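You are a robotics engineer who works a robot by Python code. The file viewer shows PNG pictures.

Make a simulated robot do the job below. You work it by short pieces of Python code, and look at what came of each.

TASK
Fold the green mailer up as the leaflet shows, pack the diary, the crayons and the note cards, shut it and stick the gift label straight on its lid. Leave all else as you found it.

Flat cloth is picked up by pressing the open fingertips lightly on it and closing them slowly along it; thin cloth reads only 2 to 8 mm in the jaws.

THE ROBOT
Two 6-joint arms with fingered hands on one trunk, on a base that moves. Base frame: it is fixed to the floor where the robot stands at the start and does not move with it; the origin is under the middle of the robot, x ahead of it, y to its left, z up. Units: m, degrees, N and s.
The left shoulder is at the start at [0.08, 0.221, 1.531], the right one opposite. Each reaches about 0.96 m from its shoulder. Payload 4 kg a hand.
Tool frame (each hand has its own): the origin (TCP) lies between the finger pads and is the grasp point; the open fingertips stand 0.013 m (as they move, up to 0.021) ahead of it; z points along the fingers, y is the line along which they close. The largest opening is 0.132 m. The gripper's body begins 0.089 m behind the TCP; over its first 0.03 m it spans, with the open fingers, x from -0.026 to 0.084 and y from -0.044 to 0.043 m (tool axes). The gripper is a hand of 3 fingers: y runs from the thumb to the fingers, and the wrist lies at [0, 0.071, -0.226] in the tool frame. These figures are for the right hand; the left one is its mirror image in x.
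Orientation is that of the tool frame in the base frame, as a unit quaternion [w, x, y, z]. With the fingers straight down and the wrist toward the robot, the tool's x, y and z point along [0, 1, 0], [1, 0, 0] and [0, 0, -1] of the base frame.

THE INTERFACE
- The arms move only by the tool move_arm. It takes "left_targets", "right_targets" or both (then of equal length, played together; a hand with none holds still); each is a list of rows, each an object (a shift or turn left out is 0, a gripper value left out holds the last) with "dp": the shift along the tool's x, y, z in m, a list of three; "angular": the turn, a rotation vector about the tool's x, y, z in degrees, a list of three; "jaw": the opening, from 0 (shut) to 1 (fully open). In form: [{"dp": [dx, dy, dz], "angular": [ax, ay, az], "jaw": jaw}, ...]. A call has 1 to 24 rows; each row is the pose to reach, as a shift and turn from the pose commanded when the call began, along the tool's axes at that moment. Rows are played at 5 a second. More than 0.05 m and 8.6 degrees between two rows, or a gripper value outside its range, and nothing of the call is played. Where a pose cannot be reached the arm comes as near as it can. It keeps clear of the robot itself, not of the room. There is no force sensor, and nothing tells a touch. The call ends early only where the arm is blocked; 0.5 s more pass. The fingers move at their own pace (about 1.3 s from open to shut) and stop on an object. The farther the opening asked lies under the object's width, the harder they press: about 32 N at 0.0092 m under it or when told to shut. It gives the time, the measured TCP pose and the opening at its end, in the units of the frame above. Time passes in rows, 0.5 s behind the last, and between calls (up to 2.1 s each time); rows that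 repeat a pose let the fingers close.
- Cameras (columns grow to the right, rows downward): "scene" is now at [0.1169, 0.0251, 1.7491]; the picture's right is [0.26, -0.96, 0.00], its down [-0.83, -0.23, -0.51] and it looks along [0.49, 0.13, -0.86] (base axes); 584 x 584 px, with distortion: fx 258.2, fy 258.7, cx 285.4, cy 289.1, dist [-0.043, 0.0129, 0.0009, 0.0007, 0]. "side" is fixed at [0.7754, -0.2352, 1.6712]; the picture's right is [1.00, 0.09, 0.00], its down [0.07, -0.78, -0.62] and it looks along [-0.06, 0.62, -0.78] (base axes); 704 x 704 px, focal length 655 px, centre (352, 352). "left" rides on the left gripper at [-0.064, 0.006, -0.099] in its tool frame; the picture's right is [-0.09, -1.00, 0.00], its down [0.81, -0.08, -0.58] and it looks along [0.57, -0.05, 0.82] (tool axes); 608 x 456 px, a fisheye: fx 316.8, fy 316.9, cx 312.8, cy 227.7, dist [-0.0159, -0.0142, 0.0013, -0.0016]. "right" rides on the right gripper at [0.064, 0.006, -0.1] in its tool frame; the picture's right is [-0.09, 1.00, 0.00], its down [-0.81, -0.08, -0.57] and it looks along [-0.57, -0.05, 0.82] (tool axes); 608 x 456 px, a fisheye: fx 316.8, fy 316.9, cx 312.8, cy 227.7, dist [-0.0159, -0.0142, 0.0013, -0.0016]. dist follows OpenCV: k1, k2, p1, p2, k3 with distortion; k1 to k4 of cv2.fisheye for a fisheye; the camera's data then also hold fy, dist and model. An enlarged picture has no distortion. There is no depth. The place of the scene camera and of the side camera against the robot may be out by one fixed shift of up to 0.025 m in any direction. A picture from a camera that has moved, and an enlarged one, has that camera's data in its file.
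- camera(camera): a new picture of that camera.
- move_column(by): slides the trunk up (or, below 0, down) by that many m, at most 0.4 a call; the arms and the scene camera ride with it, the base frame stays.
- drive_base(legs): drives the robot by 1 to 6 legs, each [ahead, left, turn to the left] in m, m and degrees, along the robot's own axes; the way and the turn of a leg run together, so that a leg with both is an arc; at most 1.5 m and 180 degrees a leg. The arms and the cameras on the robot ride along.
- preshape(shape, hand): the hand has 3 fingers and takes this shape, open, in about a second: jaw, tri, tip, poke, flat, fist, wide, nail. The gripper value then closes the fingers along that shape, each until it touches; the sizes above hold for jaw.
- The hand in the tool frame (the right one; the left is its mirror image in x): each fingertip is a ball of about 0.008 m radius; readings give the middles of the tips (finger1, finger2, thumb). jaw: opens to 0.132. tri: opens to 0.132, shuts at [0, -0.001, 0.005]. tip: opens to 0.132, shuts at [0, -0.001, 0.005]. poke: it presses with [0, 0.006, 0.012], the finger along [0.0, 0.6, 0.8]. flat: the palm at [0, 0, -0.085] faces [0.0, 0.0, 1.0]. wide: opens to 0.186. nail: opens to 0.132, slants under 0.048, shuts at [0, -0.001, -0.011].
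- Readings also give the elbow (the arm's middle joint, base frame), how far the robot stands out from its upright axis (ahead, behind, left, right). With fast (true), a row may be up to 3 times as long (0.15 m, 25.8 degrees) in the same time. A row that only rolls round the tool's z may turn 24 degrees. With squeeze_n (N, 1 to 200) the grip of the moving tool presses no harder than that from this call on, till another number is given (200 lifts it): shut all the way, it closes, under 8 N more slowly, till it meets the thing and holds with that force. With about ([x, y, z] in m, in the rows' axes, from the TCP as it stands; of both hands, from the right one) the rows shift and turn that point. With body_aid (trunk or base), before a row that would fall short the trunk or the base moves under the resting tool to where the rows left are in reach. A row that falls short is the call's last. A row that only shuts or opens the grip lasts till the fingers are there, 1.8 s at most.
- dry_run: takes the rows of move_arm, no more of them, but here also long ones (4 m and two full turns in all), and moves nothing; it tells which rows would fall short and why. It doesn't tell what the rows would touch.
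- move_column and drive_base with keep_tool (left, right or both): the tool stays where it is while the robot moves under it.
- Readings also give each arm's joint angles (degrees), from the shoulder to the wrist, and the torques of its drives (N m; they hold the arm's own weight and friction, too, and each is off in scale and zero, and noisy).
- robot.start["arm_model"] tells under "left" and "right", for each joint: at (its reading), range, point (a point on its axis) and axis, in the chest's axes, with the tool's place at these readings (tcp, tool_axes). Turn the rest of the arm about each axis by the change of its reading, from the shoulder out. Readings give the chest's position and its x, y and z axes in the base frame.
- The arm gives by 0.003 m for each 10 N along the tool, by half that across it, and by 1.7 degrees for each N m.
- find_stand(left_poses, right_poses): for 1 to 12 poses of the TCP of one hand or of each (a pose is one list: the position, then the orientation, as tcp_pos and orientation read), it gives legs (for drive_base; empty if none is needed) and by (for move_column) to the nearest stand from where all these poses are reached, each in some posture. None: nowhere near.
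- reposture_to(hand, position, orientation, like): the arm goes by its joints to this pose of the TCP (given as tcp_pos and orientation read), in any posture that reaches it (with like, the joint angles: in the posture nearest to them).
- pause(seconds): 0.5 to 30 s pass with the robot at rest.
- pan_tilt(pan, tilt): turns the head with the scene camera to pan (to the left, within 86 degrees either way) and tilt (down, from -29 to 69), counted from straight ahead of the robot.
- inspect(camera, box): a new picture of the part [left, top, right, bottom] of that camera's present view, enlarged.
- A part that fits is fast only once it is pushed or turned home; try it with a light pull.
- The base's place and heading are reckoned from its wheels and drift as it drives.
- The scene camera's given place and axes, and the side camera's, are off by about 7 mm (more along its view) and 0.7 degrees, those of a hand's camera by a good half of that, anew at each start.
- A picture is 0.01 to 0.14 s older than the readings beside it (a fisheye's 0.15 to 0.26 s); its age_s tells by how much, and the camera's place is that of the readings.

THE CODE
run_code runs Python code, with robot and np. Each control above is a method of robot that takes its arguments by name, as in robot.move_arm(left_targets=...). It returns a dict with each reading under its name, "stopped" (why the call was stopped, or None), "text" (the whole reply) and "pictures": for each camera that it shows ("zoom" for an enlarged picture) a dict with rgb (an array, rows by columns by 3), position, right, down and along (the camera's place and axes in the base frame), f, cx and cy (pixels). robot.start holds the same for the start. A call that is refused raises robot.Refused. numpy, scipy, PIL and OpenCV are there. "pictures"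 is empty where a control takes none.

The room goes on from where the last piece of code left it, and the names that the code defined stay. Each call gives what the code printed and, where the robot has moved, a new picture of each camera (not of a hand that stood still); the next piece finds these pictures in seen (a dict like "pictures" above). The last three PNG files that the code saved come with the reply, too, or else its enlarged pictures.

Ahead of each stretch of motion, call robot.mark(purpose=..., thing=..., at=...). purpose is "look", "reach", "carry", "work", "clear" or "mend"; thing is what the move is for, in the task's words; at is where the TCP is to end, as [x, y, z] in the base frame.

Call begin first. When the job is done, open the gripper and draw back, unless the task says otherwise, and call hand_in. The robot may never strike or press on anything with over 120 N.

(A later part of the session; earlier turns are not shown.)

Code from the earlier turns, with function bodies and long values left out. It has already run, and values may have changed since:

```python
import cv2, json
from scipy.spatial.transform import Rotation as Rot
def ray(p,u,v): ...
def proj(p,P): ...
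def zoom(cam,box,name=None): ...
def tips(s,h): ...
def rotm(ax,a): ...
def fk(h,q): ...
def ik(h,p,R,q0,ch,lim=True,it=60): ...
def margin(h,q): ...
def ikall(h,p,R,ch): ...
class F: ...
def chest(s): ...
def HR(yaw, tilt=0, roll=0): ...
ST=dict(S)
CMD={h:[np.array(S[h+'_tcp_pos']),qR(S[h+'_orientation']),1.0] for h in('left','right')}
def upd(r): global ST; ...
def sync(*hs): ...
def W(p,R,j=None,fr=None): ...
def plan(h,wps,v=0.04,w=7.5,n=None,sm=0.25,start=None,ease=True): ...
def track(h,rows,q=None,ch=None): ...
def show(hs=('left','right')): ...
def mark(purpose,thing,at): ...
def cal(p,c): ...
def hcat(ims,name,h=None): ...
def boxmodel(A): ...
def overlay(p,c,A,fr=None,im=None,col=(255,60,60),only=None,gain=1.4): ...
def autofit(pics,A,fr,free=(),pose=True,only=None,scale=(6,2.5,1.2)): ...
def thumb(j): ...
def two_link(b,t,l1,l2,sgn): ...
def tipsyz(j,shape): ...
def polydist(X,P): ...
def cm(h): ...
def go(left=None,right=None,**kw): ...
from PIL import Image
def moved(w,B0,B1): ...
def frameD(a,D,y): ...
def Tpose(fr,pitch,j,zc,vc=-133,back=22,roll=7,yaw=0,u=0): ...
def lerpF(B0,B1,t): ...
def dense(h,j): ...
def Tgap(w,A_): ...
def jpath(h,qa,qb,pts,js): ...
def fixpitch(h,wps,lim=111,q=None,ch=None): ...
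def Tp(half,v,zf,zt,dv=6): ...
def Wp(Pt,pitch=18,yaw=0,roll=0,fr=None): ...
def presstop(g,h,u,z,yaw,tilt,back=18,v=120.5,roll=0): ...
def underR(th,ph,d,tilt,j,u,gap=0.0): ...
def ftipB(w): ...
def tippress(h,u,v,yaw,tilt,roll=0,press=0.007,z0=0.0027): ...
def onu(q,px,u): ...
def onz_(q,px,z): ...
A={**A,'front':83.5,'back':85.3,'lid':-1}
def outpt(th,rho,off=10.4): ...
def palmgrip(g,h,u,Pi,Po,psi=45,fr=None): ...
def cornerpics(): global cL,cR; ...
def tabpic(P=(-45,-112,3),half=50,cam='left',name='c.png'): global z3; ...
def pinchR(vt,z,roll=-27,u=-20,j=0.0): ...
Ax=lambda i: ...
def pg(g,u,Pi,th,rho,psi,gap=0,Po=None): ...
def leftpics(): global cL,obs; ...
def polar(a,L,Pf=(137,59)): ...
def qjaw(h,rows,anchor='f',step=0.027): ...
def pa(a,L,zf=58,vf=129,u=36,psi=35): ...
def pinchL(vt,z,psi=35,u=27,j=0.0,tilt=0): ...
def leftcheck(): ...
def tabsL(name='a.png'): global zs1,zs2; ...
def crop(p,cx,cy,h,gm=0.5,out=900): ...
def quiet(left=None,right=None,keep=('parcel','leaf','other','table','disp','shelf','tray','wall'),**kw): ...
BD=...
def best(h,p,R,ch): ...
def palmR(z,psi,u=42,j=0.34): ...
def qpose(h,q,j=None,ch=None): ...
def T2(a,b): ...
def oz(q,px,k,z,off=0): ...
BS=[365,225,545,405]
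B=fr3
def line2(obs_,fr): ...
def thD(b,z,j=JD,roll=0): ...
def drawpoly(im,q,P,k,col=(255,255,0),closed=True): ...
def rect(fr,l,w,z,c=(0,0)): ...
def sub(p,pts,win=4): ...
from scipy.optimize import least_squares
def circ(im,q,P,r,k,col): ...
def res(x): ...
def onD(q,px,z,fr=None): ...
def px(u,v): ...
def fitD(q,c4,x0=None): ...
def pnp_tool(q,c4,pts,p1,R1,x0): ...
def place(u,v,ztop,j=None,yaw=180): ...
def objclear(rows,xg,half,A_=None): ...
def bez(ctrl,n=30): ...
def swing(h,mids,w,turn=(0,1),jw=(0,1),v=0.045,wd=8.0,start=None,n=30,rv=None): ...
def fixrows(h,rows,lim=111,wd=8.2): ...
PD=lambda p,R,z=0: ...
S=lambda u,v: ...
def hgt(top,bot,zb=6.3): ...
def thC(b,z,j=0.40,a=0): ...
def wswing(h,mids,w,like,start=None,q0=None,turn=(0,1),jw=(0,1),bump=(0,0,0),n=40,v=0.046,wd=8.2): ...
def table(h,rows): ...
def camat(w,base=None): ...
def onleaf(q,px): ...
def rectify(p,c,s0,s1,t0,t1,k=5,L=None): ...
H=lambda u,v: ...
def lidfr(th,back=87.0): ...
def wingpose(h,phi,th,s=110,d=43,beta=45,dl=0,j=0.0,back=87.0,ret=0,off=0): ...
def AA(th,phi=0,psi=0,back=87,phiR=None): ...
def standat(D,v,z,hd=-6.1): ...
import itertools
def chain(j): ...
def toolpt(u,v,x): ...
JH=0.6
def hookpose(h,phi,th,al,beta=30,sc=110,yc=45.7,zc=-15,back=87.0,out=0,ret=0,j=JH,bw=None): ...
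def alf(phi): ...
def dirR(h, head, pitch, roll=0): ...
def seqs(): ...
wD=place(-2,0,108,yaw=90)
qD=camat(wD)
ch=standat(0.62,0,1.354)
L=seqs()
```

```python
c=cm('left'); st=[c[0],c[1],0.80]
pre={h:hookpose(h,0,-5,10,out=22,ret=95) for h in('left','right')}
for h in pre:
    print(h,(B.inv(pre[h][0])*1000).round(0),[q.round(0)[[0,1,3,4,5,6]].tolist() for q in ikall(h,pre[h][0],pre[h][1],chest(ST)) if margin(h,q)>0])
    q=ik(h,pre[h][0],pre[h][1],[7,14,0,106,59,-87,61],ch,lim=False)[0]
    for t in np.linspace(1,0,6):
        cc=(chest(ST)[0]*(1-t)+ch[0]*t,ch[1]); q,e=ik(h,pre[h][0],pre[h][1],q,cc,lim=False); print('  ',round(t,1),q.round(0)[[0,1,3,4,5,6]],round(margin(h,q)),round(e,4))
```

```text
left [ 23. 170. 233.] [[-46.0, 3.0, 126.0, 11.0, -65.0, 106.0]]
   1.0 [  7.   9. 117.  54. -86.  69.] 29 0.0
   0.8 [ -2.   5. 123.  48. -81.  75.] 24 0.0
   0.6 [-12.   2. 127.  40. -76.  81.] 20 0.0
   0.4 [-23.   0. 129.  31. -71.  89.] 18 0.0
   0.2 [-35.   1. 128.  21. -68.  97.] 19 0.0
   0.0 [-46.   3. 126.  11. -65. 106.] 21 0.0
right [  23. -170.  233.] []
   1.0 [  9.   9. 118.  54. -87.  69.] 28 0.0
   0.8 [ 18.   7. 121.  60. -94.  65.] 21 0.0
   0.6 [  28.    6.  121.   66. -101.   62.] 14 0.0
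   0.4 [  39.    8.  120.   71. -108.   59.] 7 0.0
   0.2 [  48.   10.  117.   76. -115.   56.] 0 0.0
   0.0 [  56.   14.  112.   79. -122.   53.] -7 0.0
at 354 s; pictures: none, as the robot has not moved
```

```python
def tswing(h,mids,w,like,start=None,q0=None,turn=(0,1),jw=(0,1),bump=(0,0,0),n=40,v=0.046,wd=8.3,ref=np.zeros(3),ease=False):
    ch=chest(ST); c,C=ch; st=start or cm(h)
    qa=ik(h,st[0],st[1],ST[h+'_joint angles'] if q0 is None else q0,ch,lim=False)[0]; qb=ik(h,w[0],w[1],like,ch,lim=False)[0]
    Pw=bez([st[0]+st[1]@ref]+list(mids)+[w[0]+w[1]@ref],n); f=lambda t,a,b:np.clip((t-a)/(b-a),0,1)
    q=qa.copy(); wps=[]; j1=st[2] if w[2] is None else w[2]
    def pose(q): p,R,_,_=fk(h,q); return c+C@p,C@R
    for i,t in enumerate(np.arange(1,n+1)/n):
        s=f(t,*turn); q[4:]=qa[4:]+(qb[4:]-qa[4:])*np.array([s,t,s])+np.array(bump)*np.sin(np.pi*t)
        def res(x):
            z=q.copy(); z[[0,1,3]]=x; p,R=pose(z); return p+R@ref-Pw[i]
        q[[0,1,3]]=least_squares(res,q[[0,1,3]]).x
        p,R=pose(q); wps.append([p,R,st[2]+(j1-st[2])*f(t,*jw)])
    wps[-1]=[w[0],w[1],j1]
    return plan(h,wps,v=v,w=wd,start=st,ease=ease)
def table(h,rows):
    for r,(q,e) in zip(rows,track(h,rows)): print((B.inv(r[0])*1000).round(0),q.round(0)[[0,1,3,4,5,6]],round(np.degrees(np.arccos(np.clip(-r[1][2,2],-1,1)))),None if r[2] is None else round(r[2],2))
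r0=[W([0.002,0,0.068],HR(180),0.8),W([-0.002,0.003,0.105],HR(180),0.8)]
for bump in ((0,0,0),(0,-25,0),(0,20,0)):
    r1=tswing('left',[B.P([-0.01,0.02,0.17]),B.P([-0.005,0.11,0.22])],pre['left'],[-46,3,0,126,11,-65,106],start=r0[-1],bump=bump,jw=(0,0.4))
    print(bump,len(r1)); quiet(left=[st]+r0+r1,keep=('',),thr=0.02)
r1=tswing('left',[B.P([-0.01,0.02,0.17]),B.P([-0.005,0.11,0.22])],pre['left'],[-46,3,0,126,11,-65,106],start=r0[-1],bump=(0,-25,0),jw=(0,0.4)); table('left',r0+r1)
w=cm('right'); q=np.array(ST['right_joint angles'],float)
for t in np.linspace(0,1,6):
    cc=(chest(ST)[0]*(1-t)+ch[0]*t,ch[1]); q,e=ik('right',w[0],w[1],q,cc,lim=False); print('  R',round(t,1),q.round(0)[[0,1,3,4,5,6]],round(margin('right',q)),round(e,4))
```

```text
(0, 0, 0) 32
left 35 rows; min margin 21 err 0.0 min elbow 54.0 max step 8.0 end [-46.   3. 126.  11. -65. 106.]
  near {'l:fing/front': (18, 0), 'l:ftip/front': (17, 0), 'l:ttip/back': (9, 0), 'l:thumb/back': (10, 0), 'l:thumb/lid': (11, 0), 'l:ttip/lid': (15, 1)}
DRY: left hand would fall short: row 18, 19, 20, 21, 22, 23, 24 (row 18: joint 6 at its end (1 is at the shoulder); short by 0.004 m and 138.0 degrees; another posture of the arm reaches the last pose; with body_aid the robot looks for a place from which the rows are in reach)
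left fingertips at the last pose, as now bent (base frame): [[0.578, 0.63, 1.04], [0.565, 0.633, 1.02], [0.54, 0.53, 1.032]]
(0, -25, 0) 31
left 34 rows; min margin 16 err 0.0 min elbow 54.0 max step 8.0 end [-46.   3. 126.  11. -65. 106.]
  near {'l:fing/front': (18, 0), 'l:ftip/front': (17, 0), 'l:ttip/back': (9, 0), 'l:thumb/back': (10, 0), 'l:thumb/lid': (11, 0), 'l:ttip/lid': (15, 1)}
DRY: left hand would fall short: row 18, 19, 20, 21, 22, 23, 24 (row 18: joint 6 at its end (1 is at the shoulder); short by 0.004 m and 141.0 degrees; another posture of the arm reaches the last pose; with body_aid the robot looks for a place from which the rows are in reach)
left fingertips at the last pose, as now bent (base frame): [[0.578, 0.63, 1.04], [0.565, 0.633, 1.02], [0.54, 0.53, 1.032]]
(0, 20, 0) 33
left 36 rows; min margin 21 err 0.0 min elbow 54.0 max step 8.0 end [-46.   3. 126.  11. -65. 106.]
  near {'l:fing/front': (18, 0), 'l:ftip/front': (17, 0), 'l:ttip/back': (9, 0), 'l:thumb/back': (10, 0), 'l:thumb/lid': (11, 0), 'l:ttip/lid': (15, 1)}
DRY: left hand would fall short: row 18, 19, 20, 21, 22, 23, 24 (row 18: joint 6 at its end (1 is at the shoulder); short by 0.006 m and 133.0 degrees; another posture of the arm reaches the last pose; with body_aid the robot looks for a place from which the rows are in reach)
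left fingertips at the last pose, as now bent (base frame): [[0.578, 0.63, 1.04], [0.565, 0.633, 1.02], [0.54, 0.53, 1.032]]
[ 2. -0. 68.] [ -59.   40.   58.  -34.  -77. -120.] 0 0.8
[ -2.   3. 105.] [ -59.   40.   65.  -33.  -82. -123.] 0 0.8
[ -3.   5. 111.] [ -58.   37.   70.  -32.  -84. -118.] 6 0.79
[ -3.   7. 116.] [ -57.   35.   74.  -31.  -85. -111.] 11 0.77
[ -4.   9. 122.] [ -56.   33.   79.  -30.  -87. -105.] 17 0.76
[ -4.  12. 128.] [-56.  31.  82. -29. -89. -98.] 22 0.74
[ -5.  15. 133.] [-55.  29.  86. -27. -90. -91.] 27 0.73
[ -5.  19. 139.] [-54.  27.  89. -26. -92. -84.] 32 0.71
[ -5.  23. 145.] [-54.  25.  92. -24. -93. -77.] 36 0.7
[ -5.  28. 151.] [-53.  24.  95. -23. -95. -70.] 40 0.68
[ -5.  33. 156.] [-53.  22.  98. -22. -96. -62.] 44 0.67
[ -5.  38. 162.] [-53.  20. 101. -20. -97. -54.] 48 0.65
[ -5.  44. 167.] [-53.  19. 103. -19. -98. -46.] 52 0.63
[ -5.  49. 172.] [-52.  17. 105. -17. -99. -38.] 55 0.61
[ -4.  56. 177.] [-52.  15. 107. -15. -99. -30.] 58 0.6
[ -4.  62. 182.] [-53.  14. 109. -14. -99. -21.] 61 0.6
[ -3.  68. 187.] [-53.  13. 111. -12. -99. -13.] 64 0.6
[ -2.  75. 192.] [-53.  12. 112. -11. -98.  -5.] 66 0.6
[ -2.  82. 196.] [-53.  10. 114.  -9. -97.   4.] 68 0.6
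[ -1.  89. 200.] [-53.   9. 115.  -7. -96.  12.] 69 0.6
[  1.  96. 204.] [-53.   9. 116.  -6. -94.  20.] 70 0.6
[  2. 102. 208.] [-53.   8. 117.  -4. -93.  28.] 71 0.6
[  3. 109. 211.] [-53.   7. 118.  -3. -91.  36.] 71 0.6
[  5. 116. 214.] [-53.   7. 119.  -1. -89.  44.] 71 0.6
[  6. 122. 217.] [-53.   6. 120.   0. -86.  51.] 71 0.6
[  8. 128. 220.] [-52.   6. 121.   1. -84.  58.] 70 0.6
[ 10. 135. 222.] [-52.   5. 121.   3. -81.  65.] 68 0.6
[ 12. 141. 224.] [-51.   5. 122.   4. -79.  72.] 67 0.6
[ 13. 147. 226.] [-50.   5. 123.   6. -76.  79.] 65 0.6
[ 16. 153. 228.] [-50.   4. 124.   7. -73.  86.] 63 0.6
[ 18. 159. 230.] [-48.   4. 124.   8. -70.  93.] 60 0.6
[ 20. 165. 232.] [-47.   4. 125.   9. -68.  99.] 58 0.6
[ 23. 170. 233.] [-46.   3. 126.  11. -65. 106.] 55 0.6
  R 0.0 [ 50.  -1. 117. -35. -59. -49.] 30 0.0
  R 0.2 [ 39.  -4. 120. -43. -65. -40.] 27 0.0
  R 0.4 [ 28.  -5. 121. -51. -72. -33.] 26 0.0
  R 0.6 [ 16.  -4. 120. -58. -81. -27.] 27 0.0
  R 0.8 [  6.  -2. 117. -63. -89. -21.] 26 0.0
  R 1.0 [ -4.   2. 112. -67. -96. -17.] 19 0.0
at 354 s; pictures: scene, side
```

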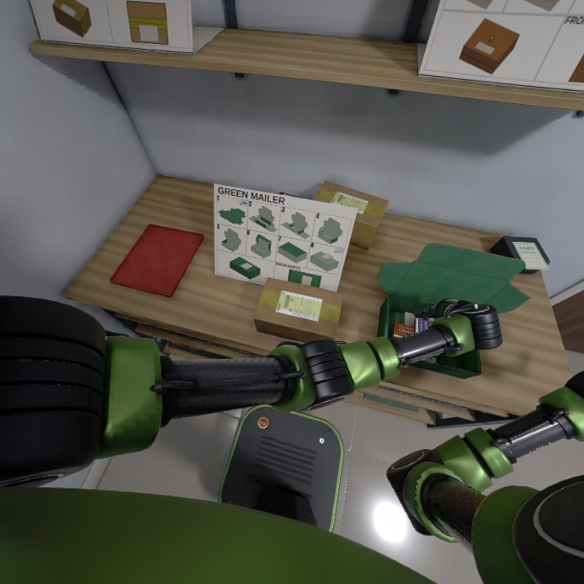

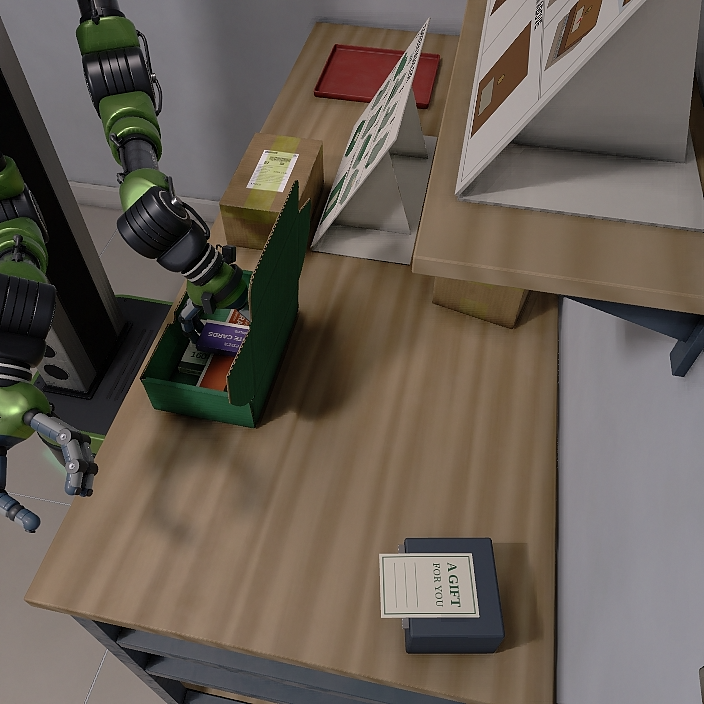

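```python
allr=[st]+r0+r1; a1_,a2_=allr[:17],allr[17:]
if quiet(left=a1_):
    mark('clear','the note cards',a1_[-1][0]); r=go(left=a1_,squeeze_n=200)
    if go.ok and quiet(left=a2_):
        mark('reach','the lid of the green mailer',a2_[-1][0]); r=go(left=a2_)
cs=[(zoom('scene',BS),'scene'),(zoom('side',BD),'side')]
hcat([overlay(p,c,A,only=('front','back','base')) for p,c in cs],'t2.png',h=900)
```

```text
left 17 rows; min margin 16 err 0.0 min elbow 54.0 max step 8.0 end [-53.  14. 109. -14. -99. -21.]
  near {}
left B [ -4.4  60.8 182.8] err(mm,B) [-0.5 -1.1  0.4] ang 0.08 open 0.0786 q [-53.  14. 109. -14. -99. -21.] tq [ 1.4 13.2  9.2  0.1  0.4  0.3]
   tips B [[-14.4, 24.7, 214.3], [5.9, 34.2, 222.2], [0.1, 86.7, 142.3]]
left 17 rows; min margin 16 err 0.0 min elbow 111.0 max step 8.0 end [-46.   3. 126.  11. -65. 106.]
  near {}
left B [ 23.  171.1 232.5] err(mm,B) [ 0.3  0.9 -0.4] ang 0.26 open 0.0786 q [-46.   3. 125.  11. -65. 105.] tq [ 1.9  9.   9.4  0.3  0.8 -0. ]
   tips B [[42.3, 215.7, 239.0], [28.8, 217.6, 219.5], [17.2, 123.2, 230.7]]
at 363 s; pictures: scene, left, side, t2.png
```

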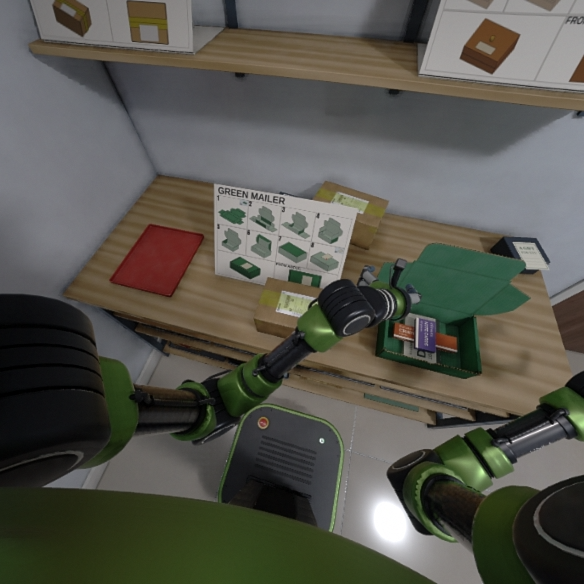

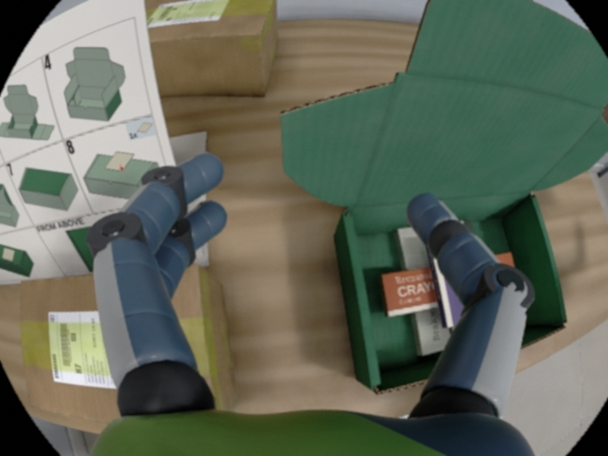

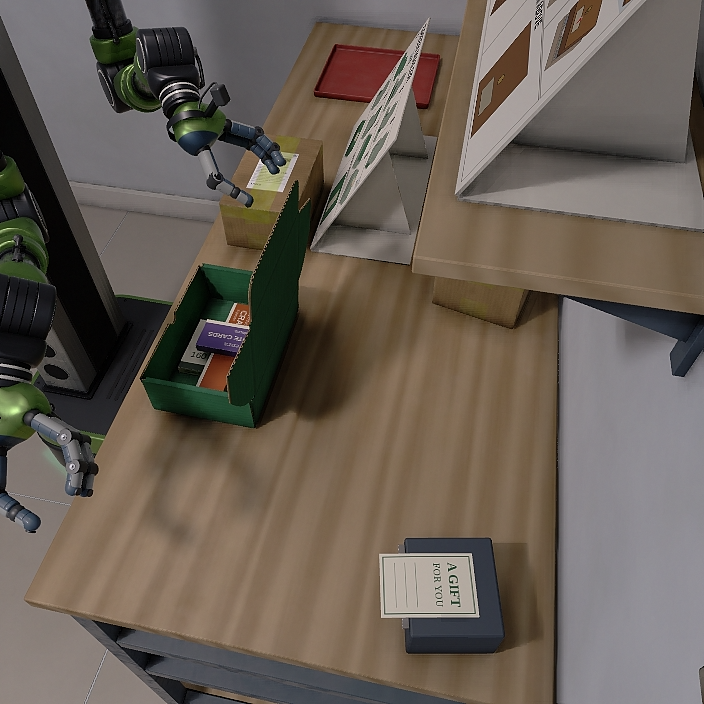

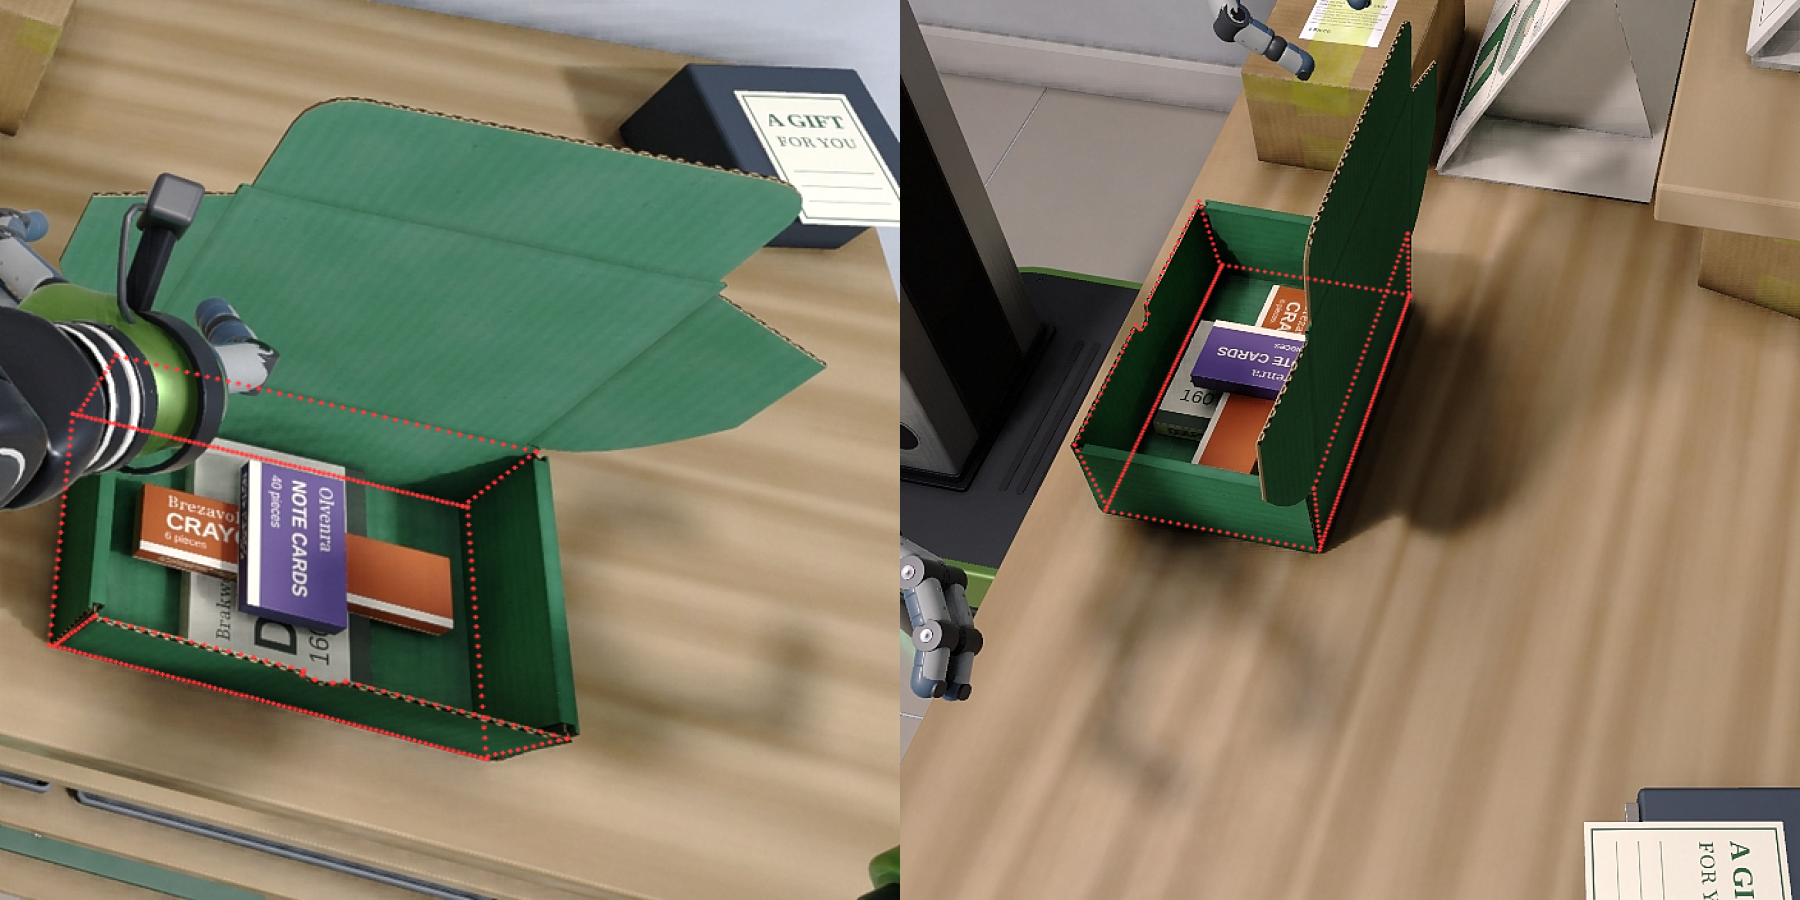

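```python
x,y,hd=ST['robot x, y, heading']; tgt=B.P([-0.62,0,0]); d=Rot.from_euler('z',-hd,degrees=True).apply([tgt[0]-x,tgt[1]-y,0]); print(d)
mark('reach','the lid of the green mailer',CMD['left'][0])
r=upd(robot.drive_base(legs=[[float(d[0]),float(d[1]),0.0]],keep_tool='both')); print(r['stopped'],ST['robot x, y, heading'],ST['chest position']); print(r['text'][:300])
show(['left','right'])
```

```text
[-0.1522459  -0.30245379  0.        ]
None [-0.1087, 0.4892, -6.3] [-0.1067, 0.4904, 1.3519]
time_s: 370.4
left_tcp_pos: [0.5506, 0.5851, 1.0332]
left_orientation: [0.458, 0.125, 0.877, -0.072]
left_opening: 0.0786
left_shape: jaw
left_fingertips: [[-0.0122, 0.0472, 0.0051], [0.0116, 0.047, 0.0051], [0.0004, -0.0481, 0.0036]]
left_joint angles: [7.2, 9.9, 0.0, 116.9, 54.1, -86.2, 68.7]
left
left B [ 20.7 172.5 232. ] err(mm,B) [-2.   2.3 -0.9] ang 0.26 open 0.0786 q [  7.  10. 117.  54. -86.  69.] tq [ 1.9 12.1  8.4  0.6  0.6 -0. ]
   tips B [[39.9, 217.2, 238.6], [26.5, 219.1, 219.0], [15.0, 124.7, 230.2]]
right B [ -41.6 -378.7  208. ] err(mm,B) [-4.9  0.6 -2.1] ang 0.15 open 0.0451 q [ -4.   3. 112. -67. -96. -17.] tq [-1.  10.3  8.3 -1.2  0.4  0.1]
   tips B [[-17.3, -358.0, 206.2], [-19.2, -368.0, 227.3], [-59.1, -401.0, 196.3]]
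at 370 s; pictures: scene, right, left, side
```

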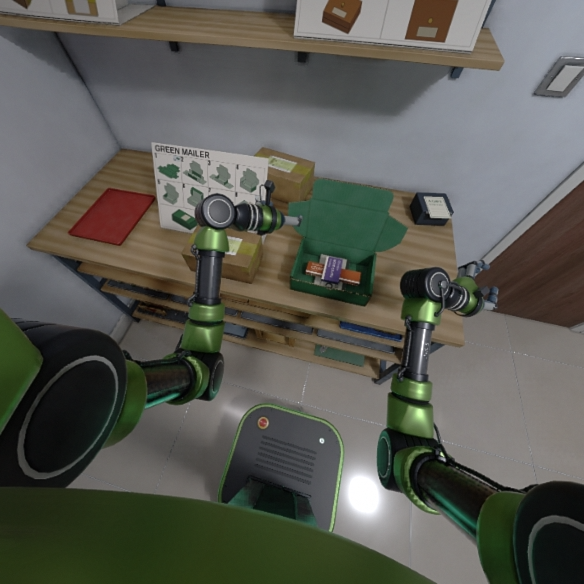

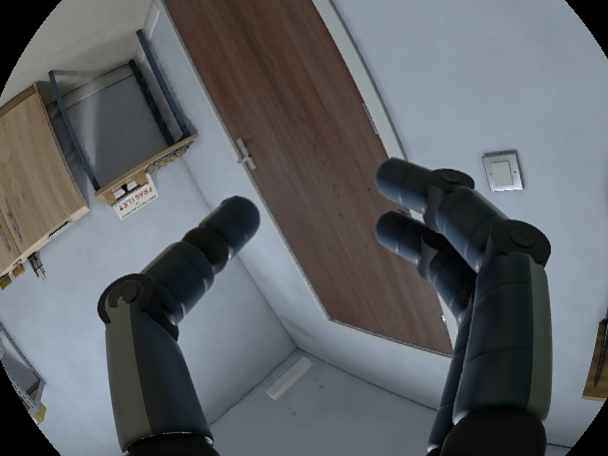

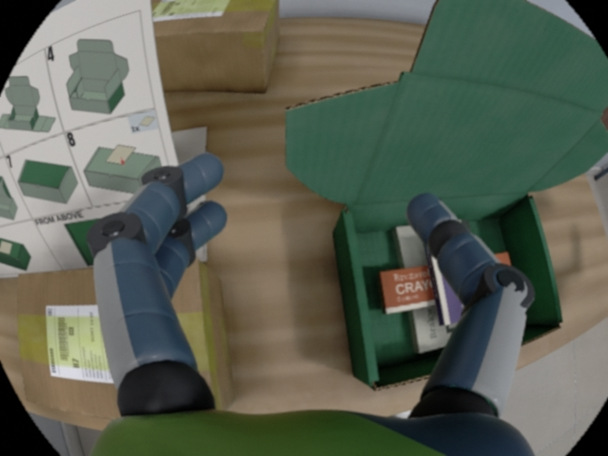

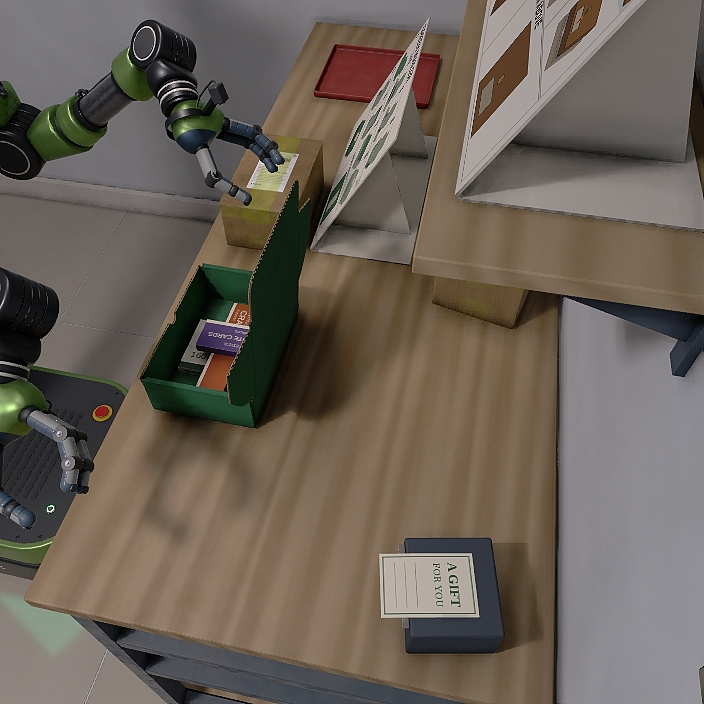

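```python
sync()
BS=[270,165,420,315]
ps=zoom('scene',BS); pd=zoom('side',BD); pl=robot.camera(camera='left')['pictures']['left']
A.update(tuck=0)
for pics in ([(ps,'scene')],[(pd,'side')],[(pl,'left')],[(ps,'scene'),(pl,'left')],[(ps,'scene'),(pd,'side'),(pl,'left')]):
    fr2,A2=autofit(pics,A,B,only=('base','front','back','lid','tuck','wing','side'))
B0_=B
fr2,A2=autofit([(ps,'scene'),(pl,'left')],A,B,only=('base','front','back','lid','tuck','wing','side'))
o=('base','front','back','lid','tuck','wing','side','top')
hcat([overlay(ps,'scene',A,fr2,only=o),overlay(pd,'side',A,fr2,only=o)],'t1.png',h=950)
Image.fromarray(cv2.resize(overlay(pl,'left',A,fr2,only=o),None,fx=2.2,fy=2.2,interpolation=cv2.INTER_CUBIC)).save('t2.png')
```

```text
fit [0.5118 0.4176 0.8012] -6.53 {} inl 0.7
fit [0.5119 0.4123 0.8012] -7.53 {} inl 0.38
fit [0.5144 0.4161 0.8012] -6.57 {} inl 0.41
fit [0.5122 0.4169 0.8012] -6.4 {} inl 0.55
fit [0.5124 0.4173 0.8012] -6.78 {} inl 0.45
fit [0.5122 0.4169 0.8012] -6.4 {} inl 0.55
at 370 s; pictures: t1.png, t2.png
```

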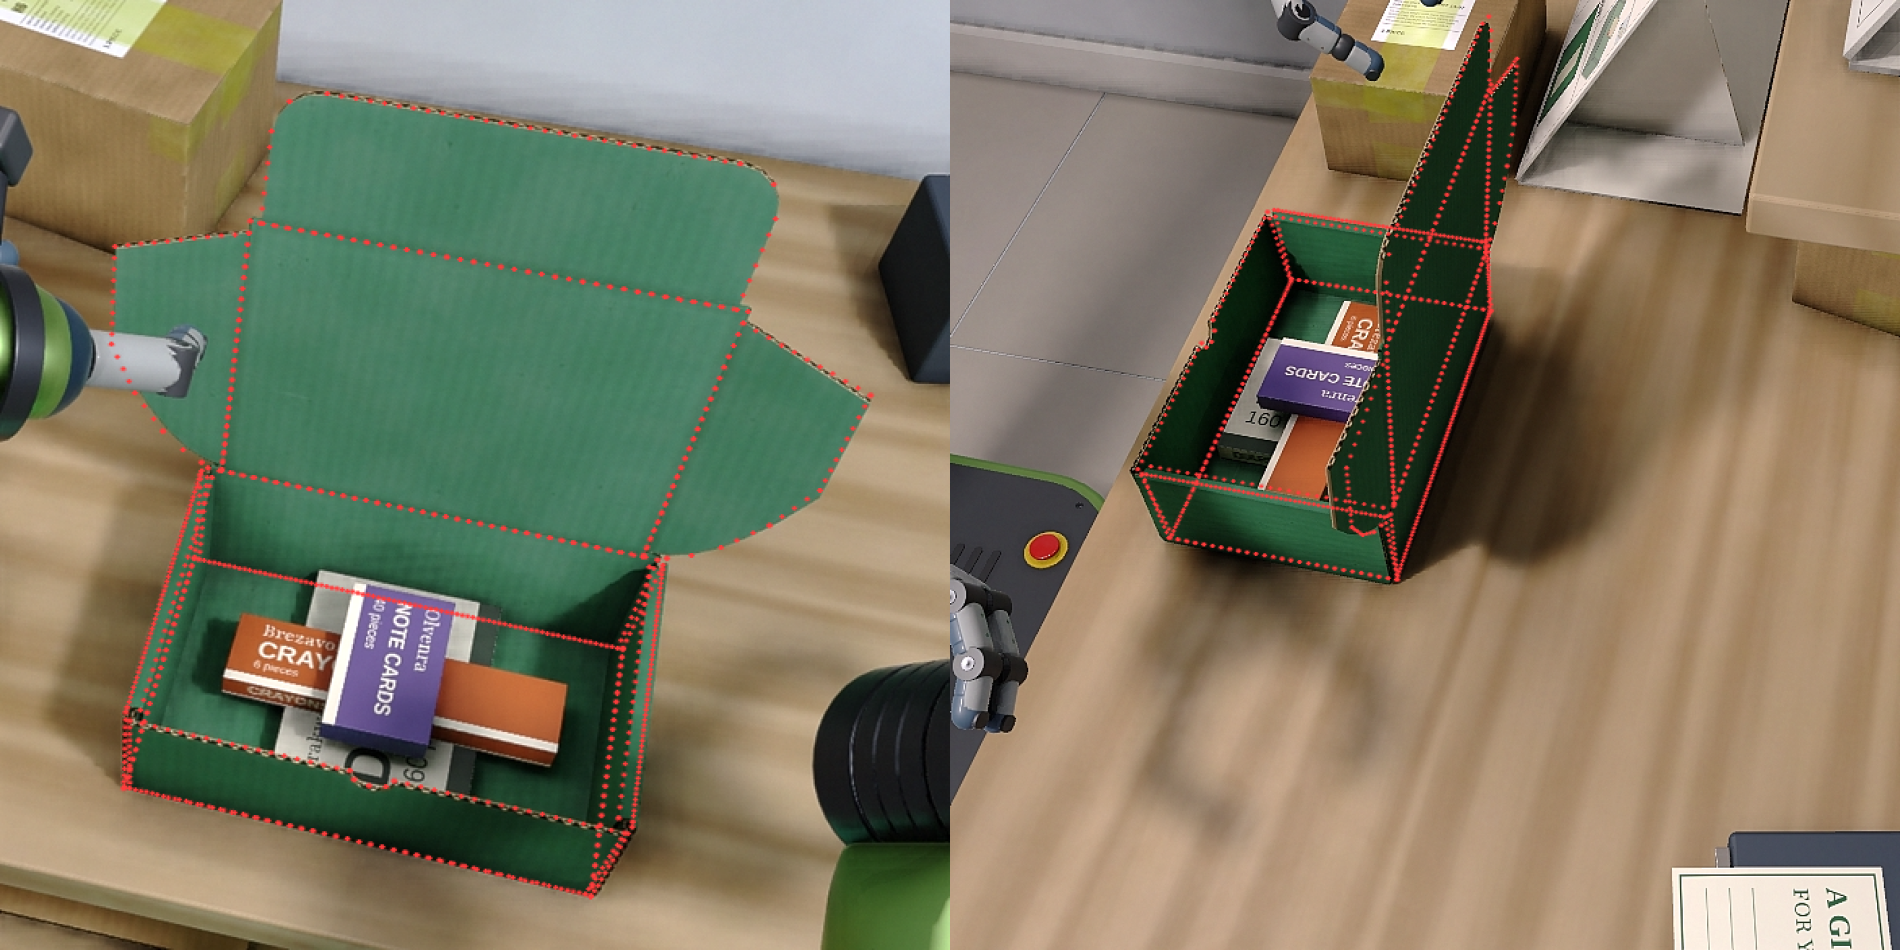

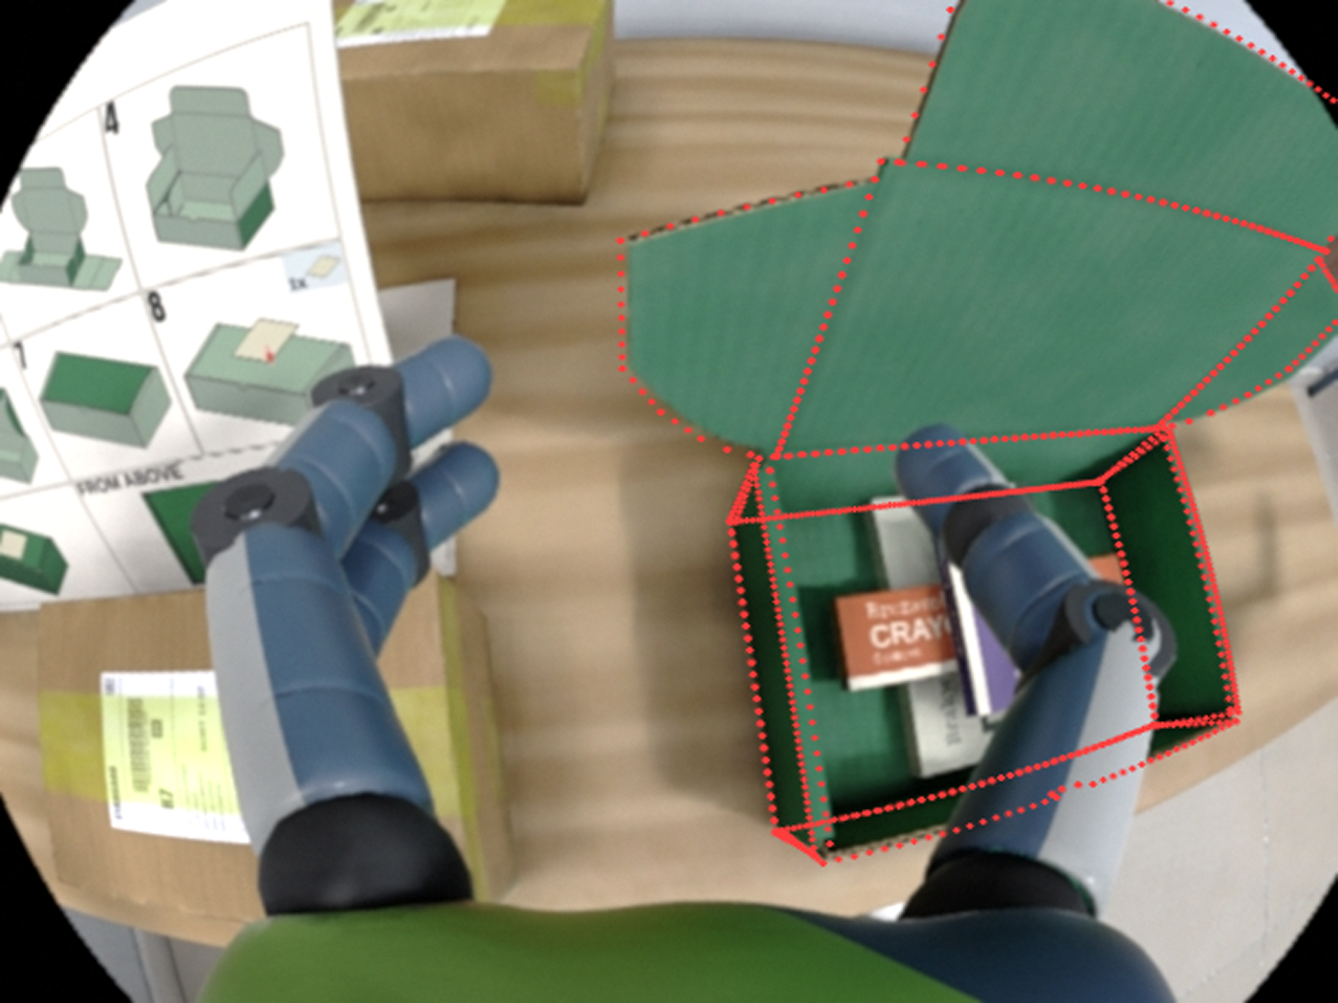

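```python
B=F(0.5122,0.4169,-6.5); A.update(wingR=6,wingL=-1)
FJ=np.array([[53.3,-53,11],[53.8,-20,9.4],[47.6,5,8]])
def fing(h,w):
    g=1 if h=='right' else -1; P=np.vstack([np.linspace(FJ[0],FJ[1],17),np.linspace(FJ[1],FJ[2],26)[1:]])
    return [(w[0]+np.c_[np.full(len(P),g*x),P[:,:2]]/1000@w[1].T,P[:,2]/1000,P[:,1]) for x in(12,-12)]
def gaps(h,w,Ai):
    M=boxmodel(Ai); Pw=B.P(M['wing'+h[0].upper()]); out=[]
    for X,r_,zz in fing(h,w):
        d=polydist(X,Pw)-r_; out.append((round(d.min()*1000,1),round(zz[d.argmin()])))
    return out
def hk(h,phi,th=-5,al=None,beta=30,pen=2.5,**kw):
    al=alf(phi) if al is None else al; out=0
    for it in range(6):
        w=hookpose(h,phi,th,al,beta=beta,out=out,yc=43.2,**kw); gp=gaps(h,w,AA(th,phi)); out-=min(g_[0] for g_ in gp)
    hk.gp=gp; return hookpose(h,phi,th,al,beta=beta,out=out-pen,yc=43.2,**kw)
for f in (0,10,20,30,45,58,70,80,90,96):
    w=hk('left',f,pen=0); Hh,es,en=lidfr(-5); tt=B.inv(w[0]+w[1]@thumb(JH))*1000-Hh; ft=[B.inv(X[-1])*1000-Hh for X,_,_ in fing('left',w)]
    print(f,round(alf(f)),hk.gp,'thumb s,n,v',round(tt@es),round(tt@en,1),round(tt[1]),'tips',[(round(t@es),round(t@en),round(t[1],1)) for t in ft])
```

```text
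0 17 [(np.float64(2.6), -18), (np.float64(0.0), -5)] thumb s,n,v 100 10.9 92 tips [(110, -24, np.float64(181.5)), (90, -12, np.float64(185.0))]
10 10 [(np.float64(2.3), -24), (np.float64(0.0), -6)] thumb s,n,v 100 10.3 90 tips [(110, -13, np.float64(182.8)), (90, -1, np.float64(184.9))]
20 3 [(np.float64(2.1), -24), (np.float64(0.0), -7)] thumb s,n,v 100 10.2 87 tips [(110, -2, np.float64(182.5)), (90, 10, np.float64(183.2))]
30 -3 [(np.float64(2.0), -24), (np.float64(-0.0), -7)] thumb s,n,v 100 10.6 84 tips [(110, 9, np.float64(180.3)), (90, 21, np.float64(179.6))]
45 -12 [(np.float64(2.0), -24), (np.float64(-0.0), -7)] thumb s,n,v 100 11.3 78 tips [(110, 24, np.float64(173.3)), (90, 35, np.float64(170.9))]
58 -18 [(np.float64(1.9), -24), (np.float64(-0.0), -7)] thumb s,n,v 100 11.8 71 tips [(110, 34, np.float64(164.0)), (90, 46, np.float64(160.4))]
70 -16 [(np.float64(2.1), -24), (np.float64(-0.0), -7)] thumb s,n,v 100 20.9 57 tips [(110, 40, np.float64(151.0)), (90, 52, np.float64(147.7))]
80 -11 [(np.float64(2.3), -24), (np.float64(0.0), -6)] thumb s,n,v 100 31.4 43 tips [(110, 43, np.float64(138.0)), (90, 54, np.float64(135.8))]
90 -6 [(np.float64(1.3), 5), (np.float64(0.0), 5)] thumb s,n,v 100 40.2 30 tips [(110, 43, np.float64(125.9)), (90, 55, np.float64(124.6))]
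96 -3 [(np.float64(0.0), 5), (np.float64(0.7), 5)] thumb s,n,v 100 44.6 24 tips [(110, 43, np.float64(120.2)), (90, 55, np.float64(119.6))]
at 370 s; pictures: none, as the robot has not moved
```

```python
ZC=-18
def alf(phi):
    k=(4-ZC)*np.cos(np.radians(30)); n=66*np.sin(np.radians(min(phi,58))); a=np.degrees(np.arctan2(k,94)+np.arcsin((11.7-n)/np.hypot(94,k)))
    return a if phi<=64 else a+(0-a)*(phi-64)/32
def sh(h,w,out=0,ret=0): g=1 if h=='left' else -1; return [w[0]+B.R@np.array([0,g*out/1000,0])-w[1][:,2]*ret/1000,w[1],w[2]]
H0={h:hk(h,0,pen=0,zc=ZC) for h in('left','right')}
H0['right']=sh('right',hk('right',0,pen=0,zc=ZC),0,0)
stopp={h:sh(h,H0[h],out=11,ret=5) for h in H0}
pre={h:sh(h,H0[h],out=20,ret=60) for h in H0}
rR=tswing('right',[B.P([-0.03,-0.30,0.235]),B.P([0.0,-0.20,0.235])],pre['right'],[8,13,0,107,59,-88,60],jw=(0,0.6),bump=(0,15,0))
rR=rR+plan('right',[stopp['right']],start=rR[-1],v=0.02)
rL=plan('left',[pre['left'],stopp['left']],v=0.02,n=8)
rL=[cm('left')]*(len(rR)-len(rL))+rL
print(len(rR)); table('right',rR); quiet(left=rL,right=rR,keep=('',),thr=0.012)
```

```text
24
[ -42. -369.  211.] [ -4.   1. 116. -61. -94. -14.] 78 0.36
[ -40. -359.  214.] [ -3.  -1. 119. -55. -91. -10.] 79 0.38
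[ -38. -348.  217.] [ -3.  -2. 121. -48. -89.  -6.] 80 0.4
[ -35. -337.  220.] [ -2.  -3. 123. -42. -87.  -2.] 82 0.42
[ -32. -325.  222.] [ -2.  -4. 124. -36. -85.   1.] 83 0.45
[ -29. -314.  224.] [ -1.  -5. 125. -29. -83.   5.] 84 0.47
[ -26. -303.  225.] [ -0.  -5. 126. -23. -81.   9.] 84 0.49
[ -23. -292.  227.] [  0.  -5. 127. -17. -80.  13.] 84 0.51
[ -19. -281.  228.] [  1.  -5. 127. -10. -79.  17.] 84 0.53
[ -15. -270.  228.] [  1.  -5. 127.  -4. -79.  20.] 83 0.55
[ -11. -258.  229.] [  2.  -4. 127.   3. -79.  24.] 82 0.58
[  -7. -247.  229.] [  2.  -3. 127.   9. -79.  28.] 80 0.6
[  -2. -236.  228.] [  3.  -2. 126.  16. -80.  32.] 78 0.6
[   4. -226.  227.] [  4.  -0. 125.  23. -81.  36.] 75 0.6
[  10. -215.  226.] [  5.   1. 124.  29. -82.  40.] 72 0.6
[  17. -205.  224.] [  6.   3. 122.  36. -83.  44.] 68 0.6
[  24. -195.  222.] [  8.   6. 119.  43. -85.  48.] 65 0.6
[  32. -187.  219.] [  9.   9. 115.  49. -87.  52.] 62 0.6
[  40. -180.  215.] [ 10.  12. 111.  55. -89.  55.] 58 0.6
[  49. -174.  211.] [ 11.  15. 106.  61. -91.  59.] 55 0.6
[  56. -170.  207.] [ 11.  16. 104.  61. -90.  58.] 55 0.6
[  70. -162.  196.] [  9.  17. 100.  61. -88.  57.] 55 0.6
[  85. -154.  185.] [  8.  18.  97.  60. -86.  55.] 55 0.6
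[  91. -150.  180.] [  7.  19.  95.  60. -85.  54.] 55 0.6
left 24 rows; min margin 26 err 0.0 min elbow 94.0 max step 5.0 end [  6.  19.  94.  60. -84.  54.]
right 24 rows; min margin 20 err 0.0 min elbow 95.0 max step 7.0 end [  7.  19.  95.  60. -85.  54.]
  near {'l:ftip/wingL': (8, 22), 'l:ttip/lid': (5, 23), 'l:ttip/wingL': (9, 23), 'r:ttip/lid': (5, 23), 'r:ttip/wingR': (9, 23)}
at 370 s; pictures: scene, side
```

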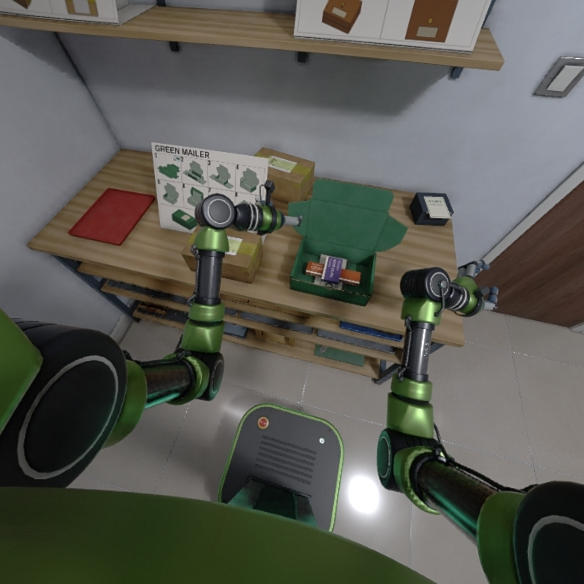

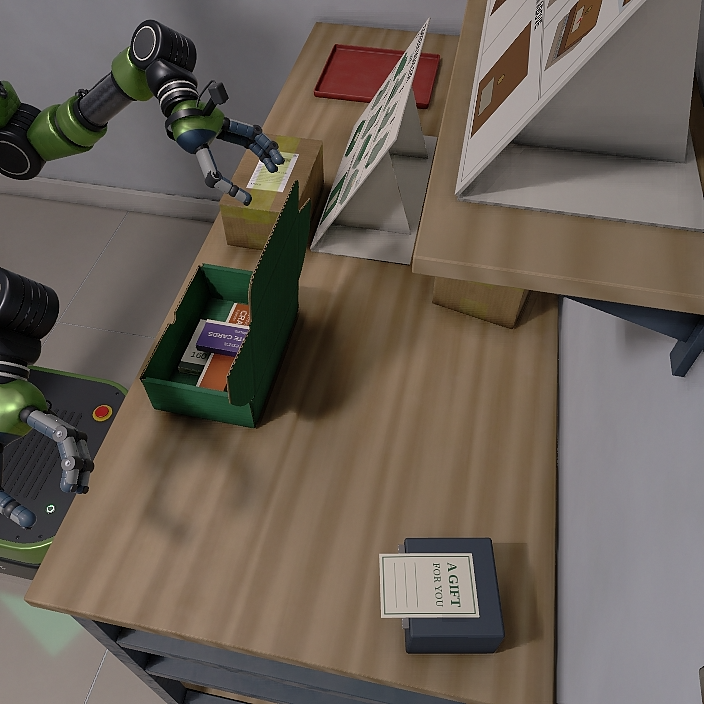

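```python
mark('reach','the lid of the green mailer',rR[-1][0]); r=go(left=rL,right=rR)
def handview(h,Ai,only=('lid','wing','tuck','top'),k=1.6,gam=0.7):
    p=robot.camera(camera=h)['pictures'][h]; q=cal(p,h)
    im=cv2.resize(np.clip((p['rgb']/255.)**gam*255,0,255).astype(np.uint8),None,fx=k,fy=k,interpolation=cv2.INTER_CUBIC)
    for n,P in boxmodel(Ai).items():
        if n.startswith(only):
            P=B.P(P)
            for a,b in zip(P,np.roll(P,-1,0)):
                X=np.linspace(a,b,max(2,int(np.linalg.norm(a-b)/0.004))); X=X[(X-q['position'])@q['along']>0.01]
                if len(X):
                    for u,v in proj(q,X): cv2.circle(im,(int((u+.5)*k),int((v+.5)*k)),1,(255,40,40),-1)
    for t,rr in zip(tips(ST,h),(0.008,0.008,0.0085)): circ(im,q,t,rr,k,(0,255,255))
    return im,p
iL,pl=handview('left',A); iR,pr=handview('right',A); hcat([iL,iR],'t1.png')
ps=zoom('scene',BS); pd=zoom('side',BD); o=('lid','tuck','wing','front')
hcat([overlay(ps,'scene',A,only=o),overlay(pd,'side',A,only=o)],'t2.png',h=950)
```

```text
left B [ 92.2 149.1 181.8] err(mm,B) [ 0.7 -0.9  1.6] ang 0.15 open 0.0786 q [  6.  19.  95.  60. -84.  55.] tq [ 1.3 14.4  9.   0.8  0.5  0. ]
   tips B [[117.7, 190.6, 187.6], [104.5, 194.2, 168.1], [79.7, 102.5, 180.7]]
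right B [  91.8 -151.1  181.4] err(mm,B) [ 0.3 -1.1  1.2] ang 0.13 open 0.0768 q [  8.  19.  95.  60. -85.  54.] tq [-0.8 15.3  8.9  0.5  0.5 -0.2]
   tips B [[116.6, -192.5, 187.2], [103.4, -196.5, 166.2], [79.8, -104.0, 181.0]]
at 376 s; pictures: scene, right, left, side, t1.png, t2.png
```

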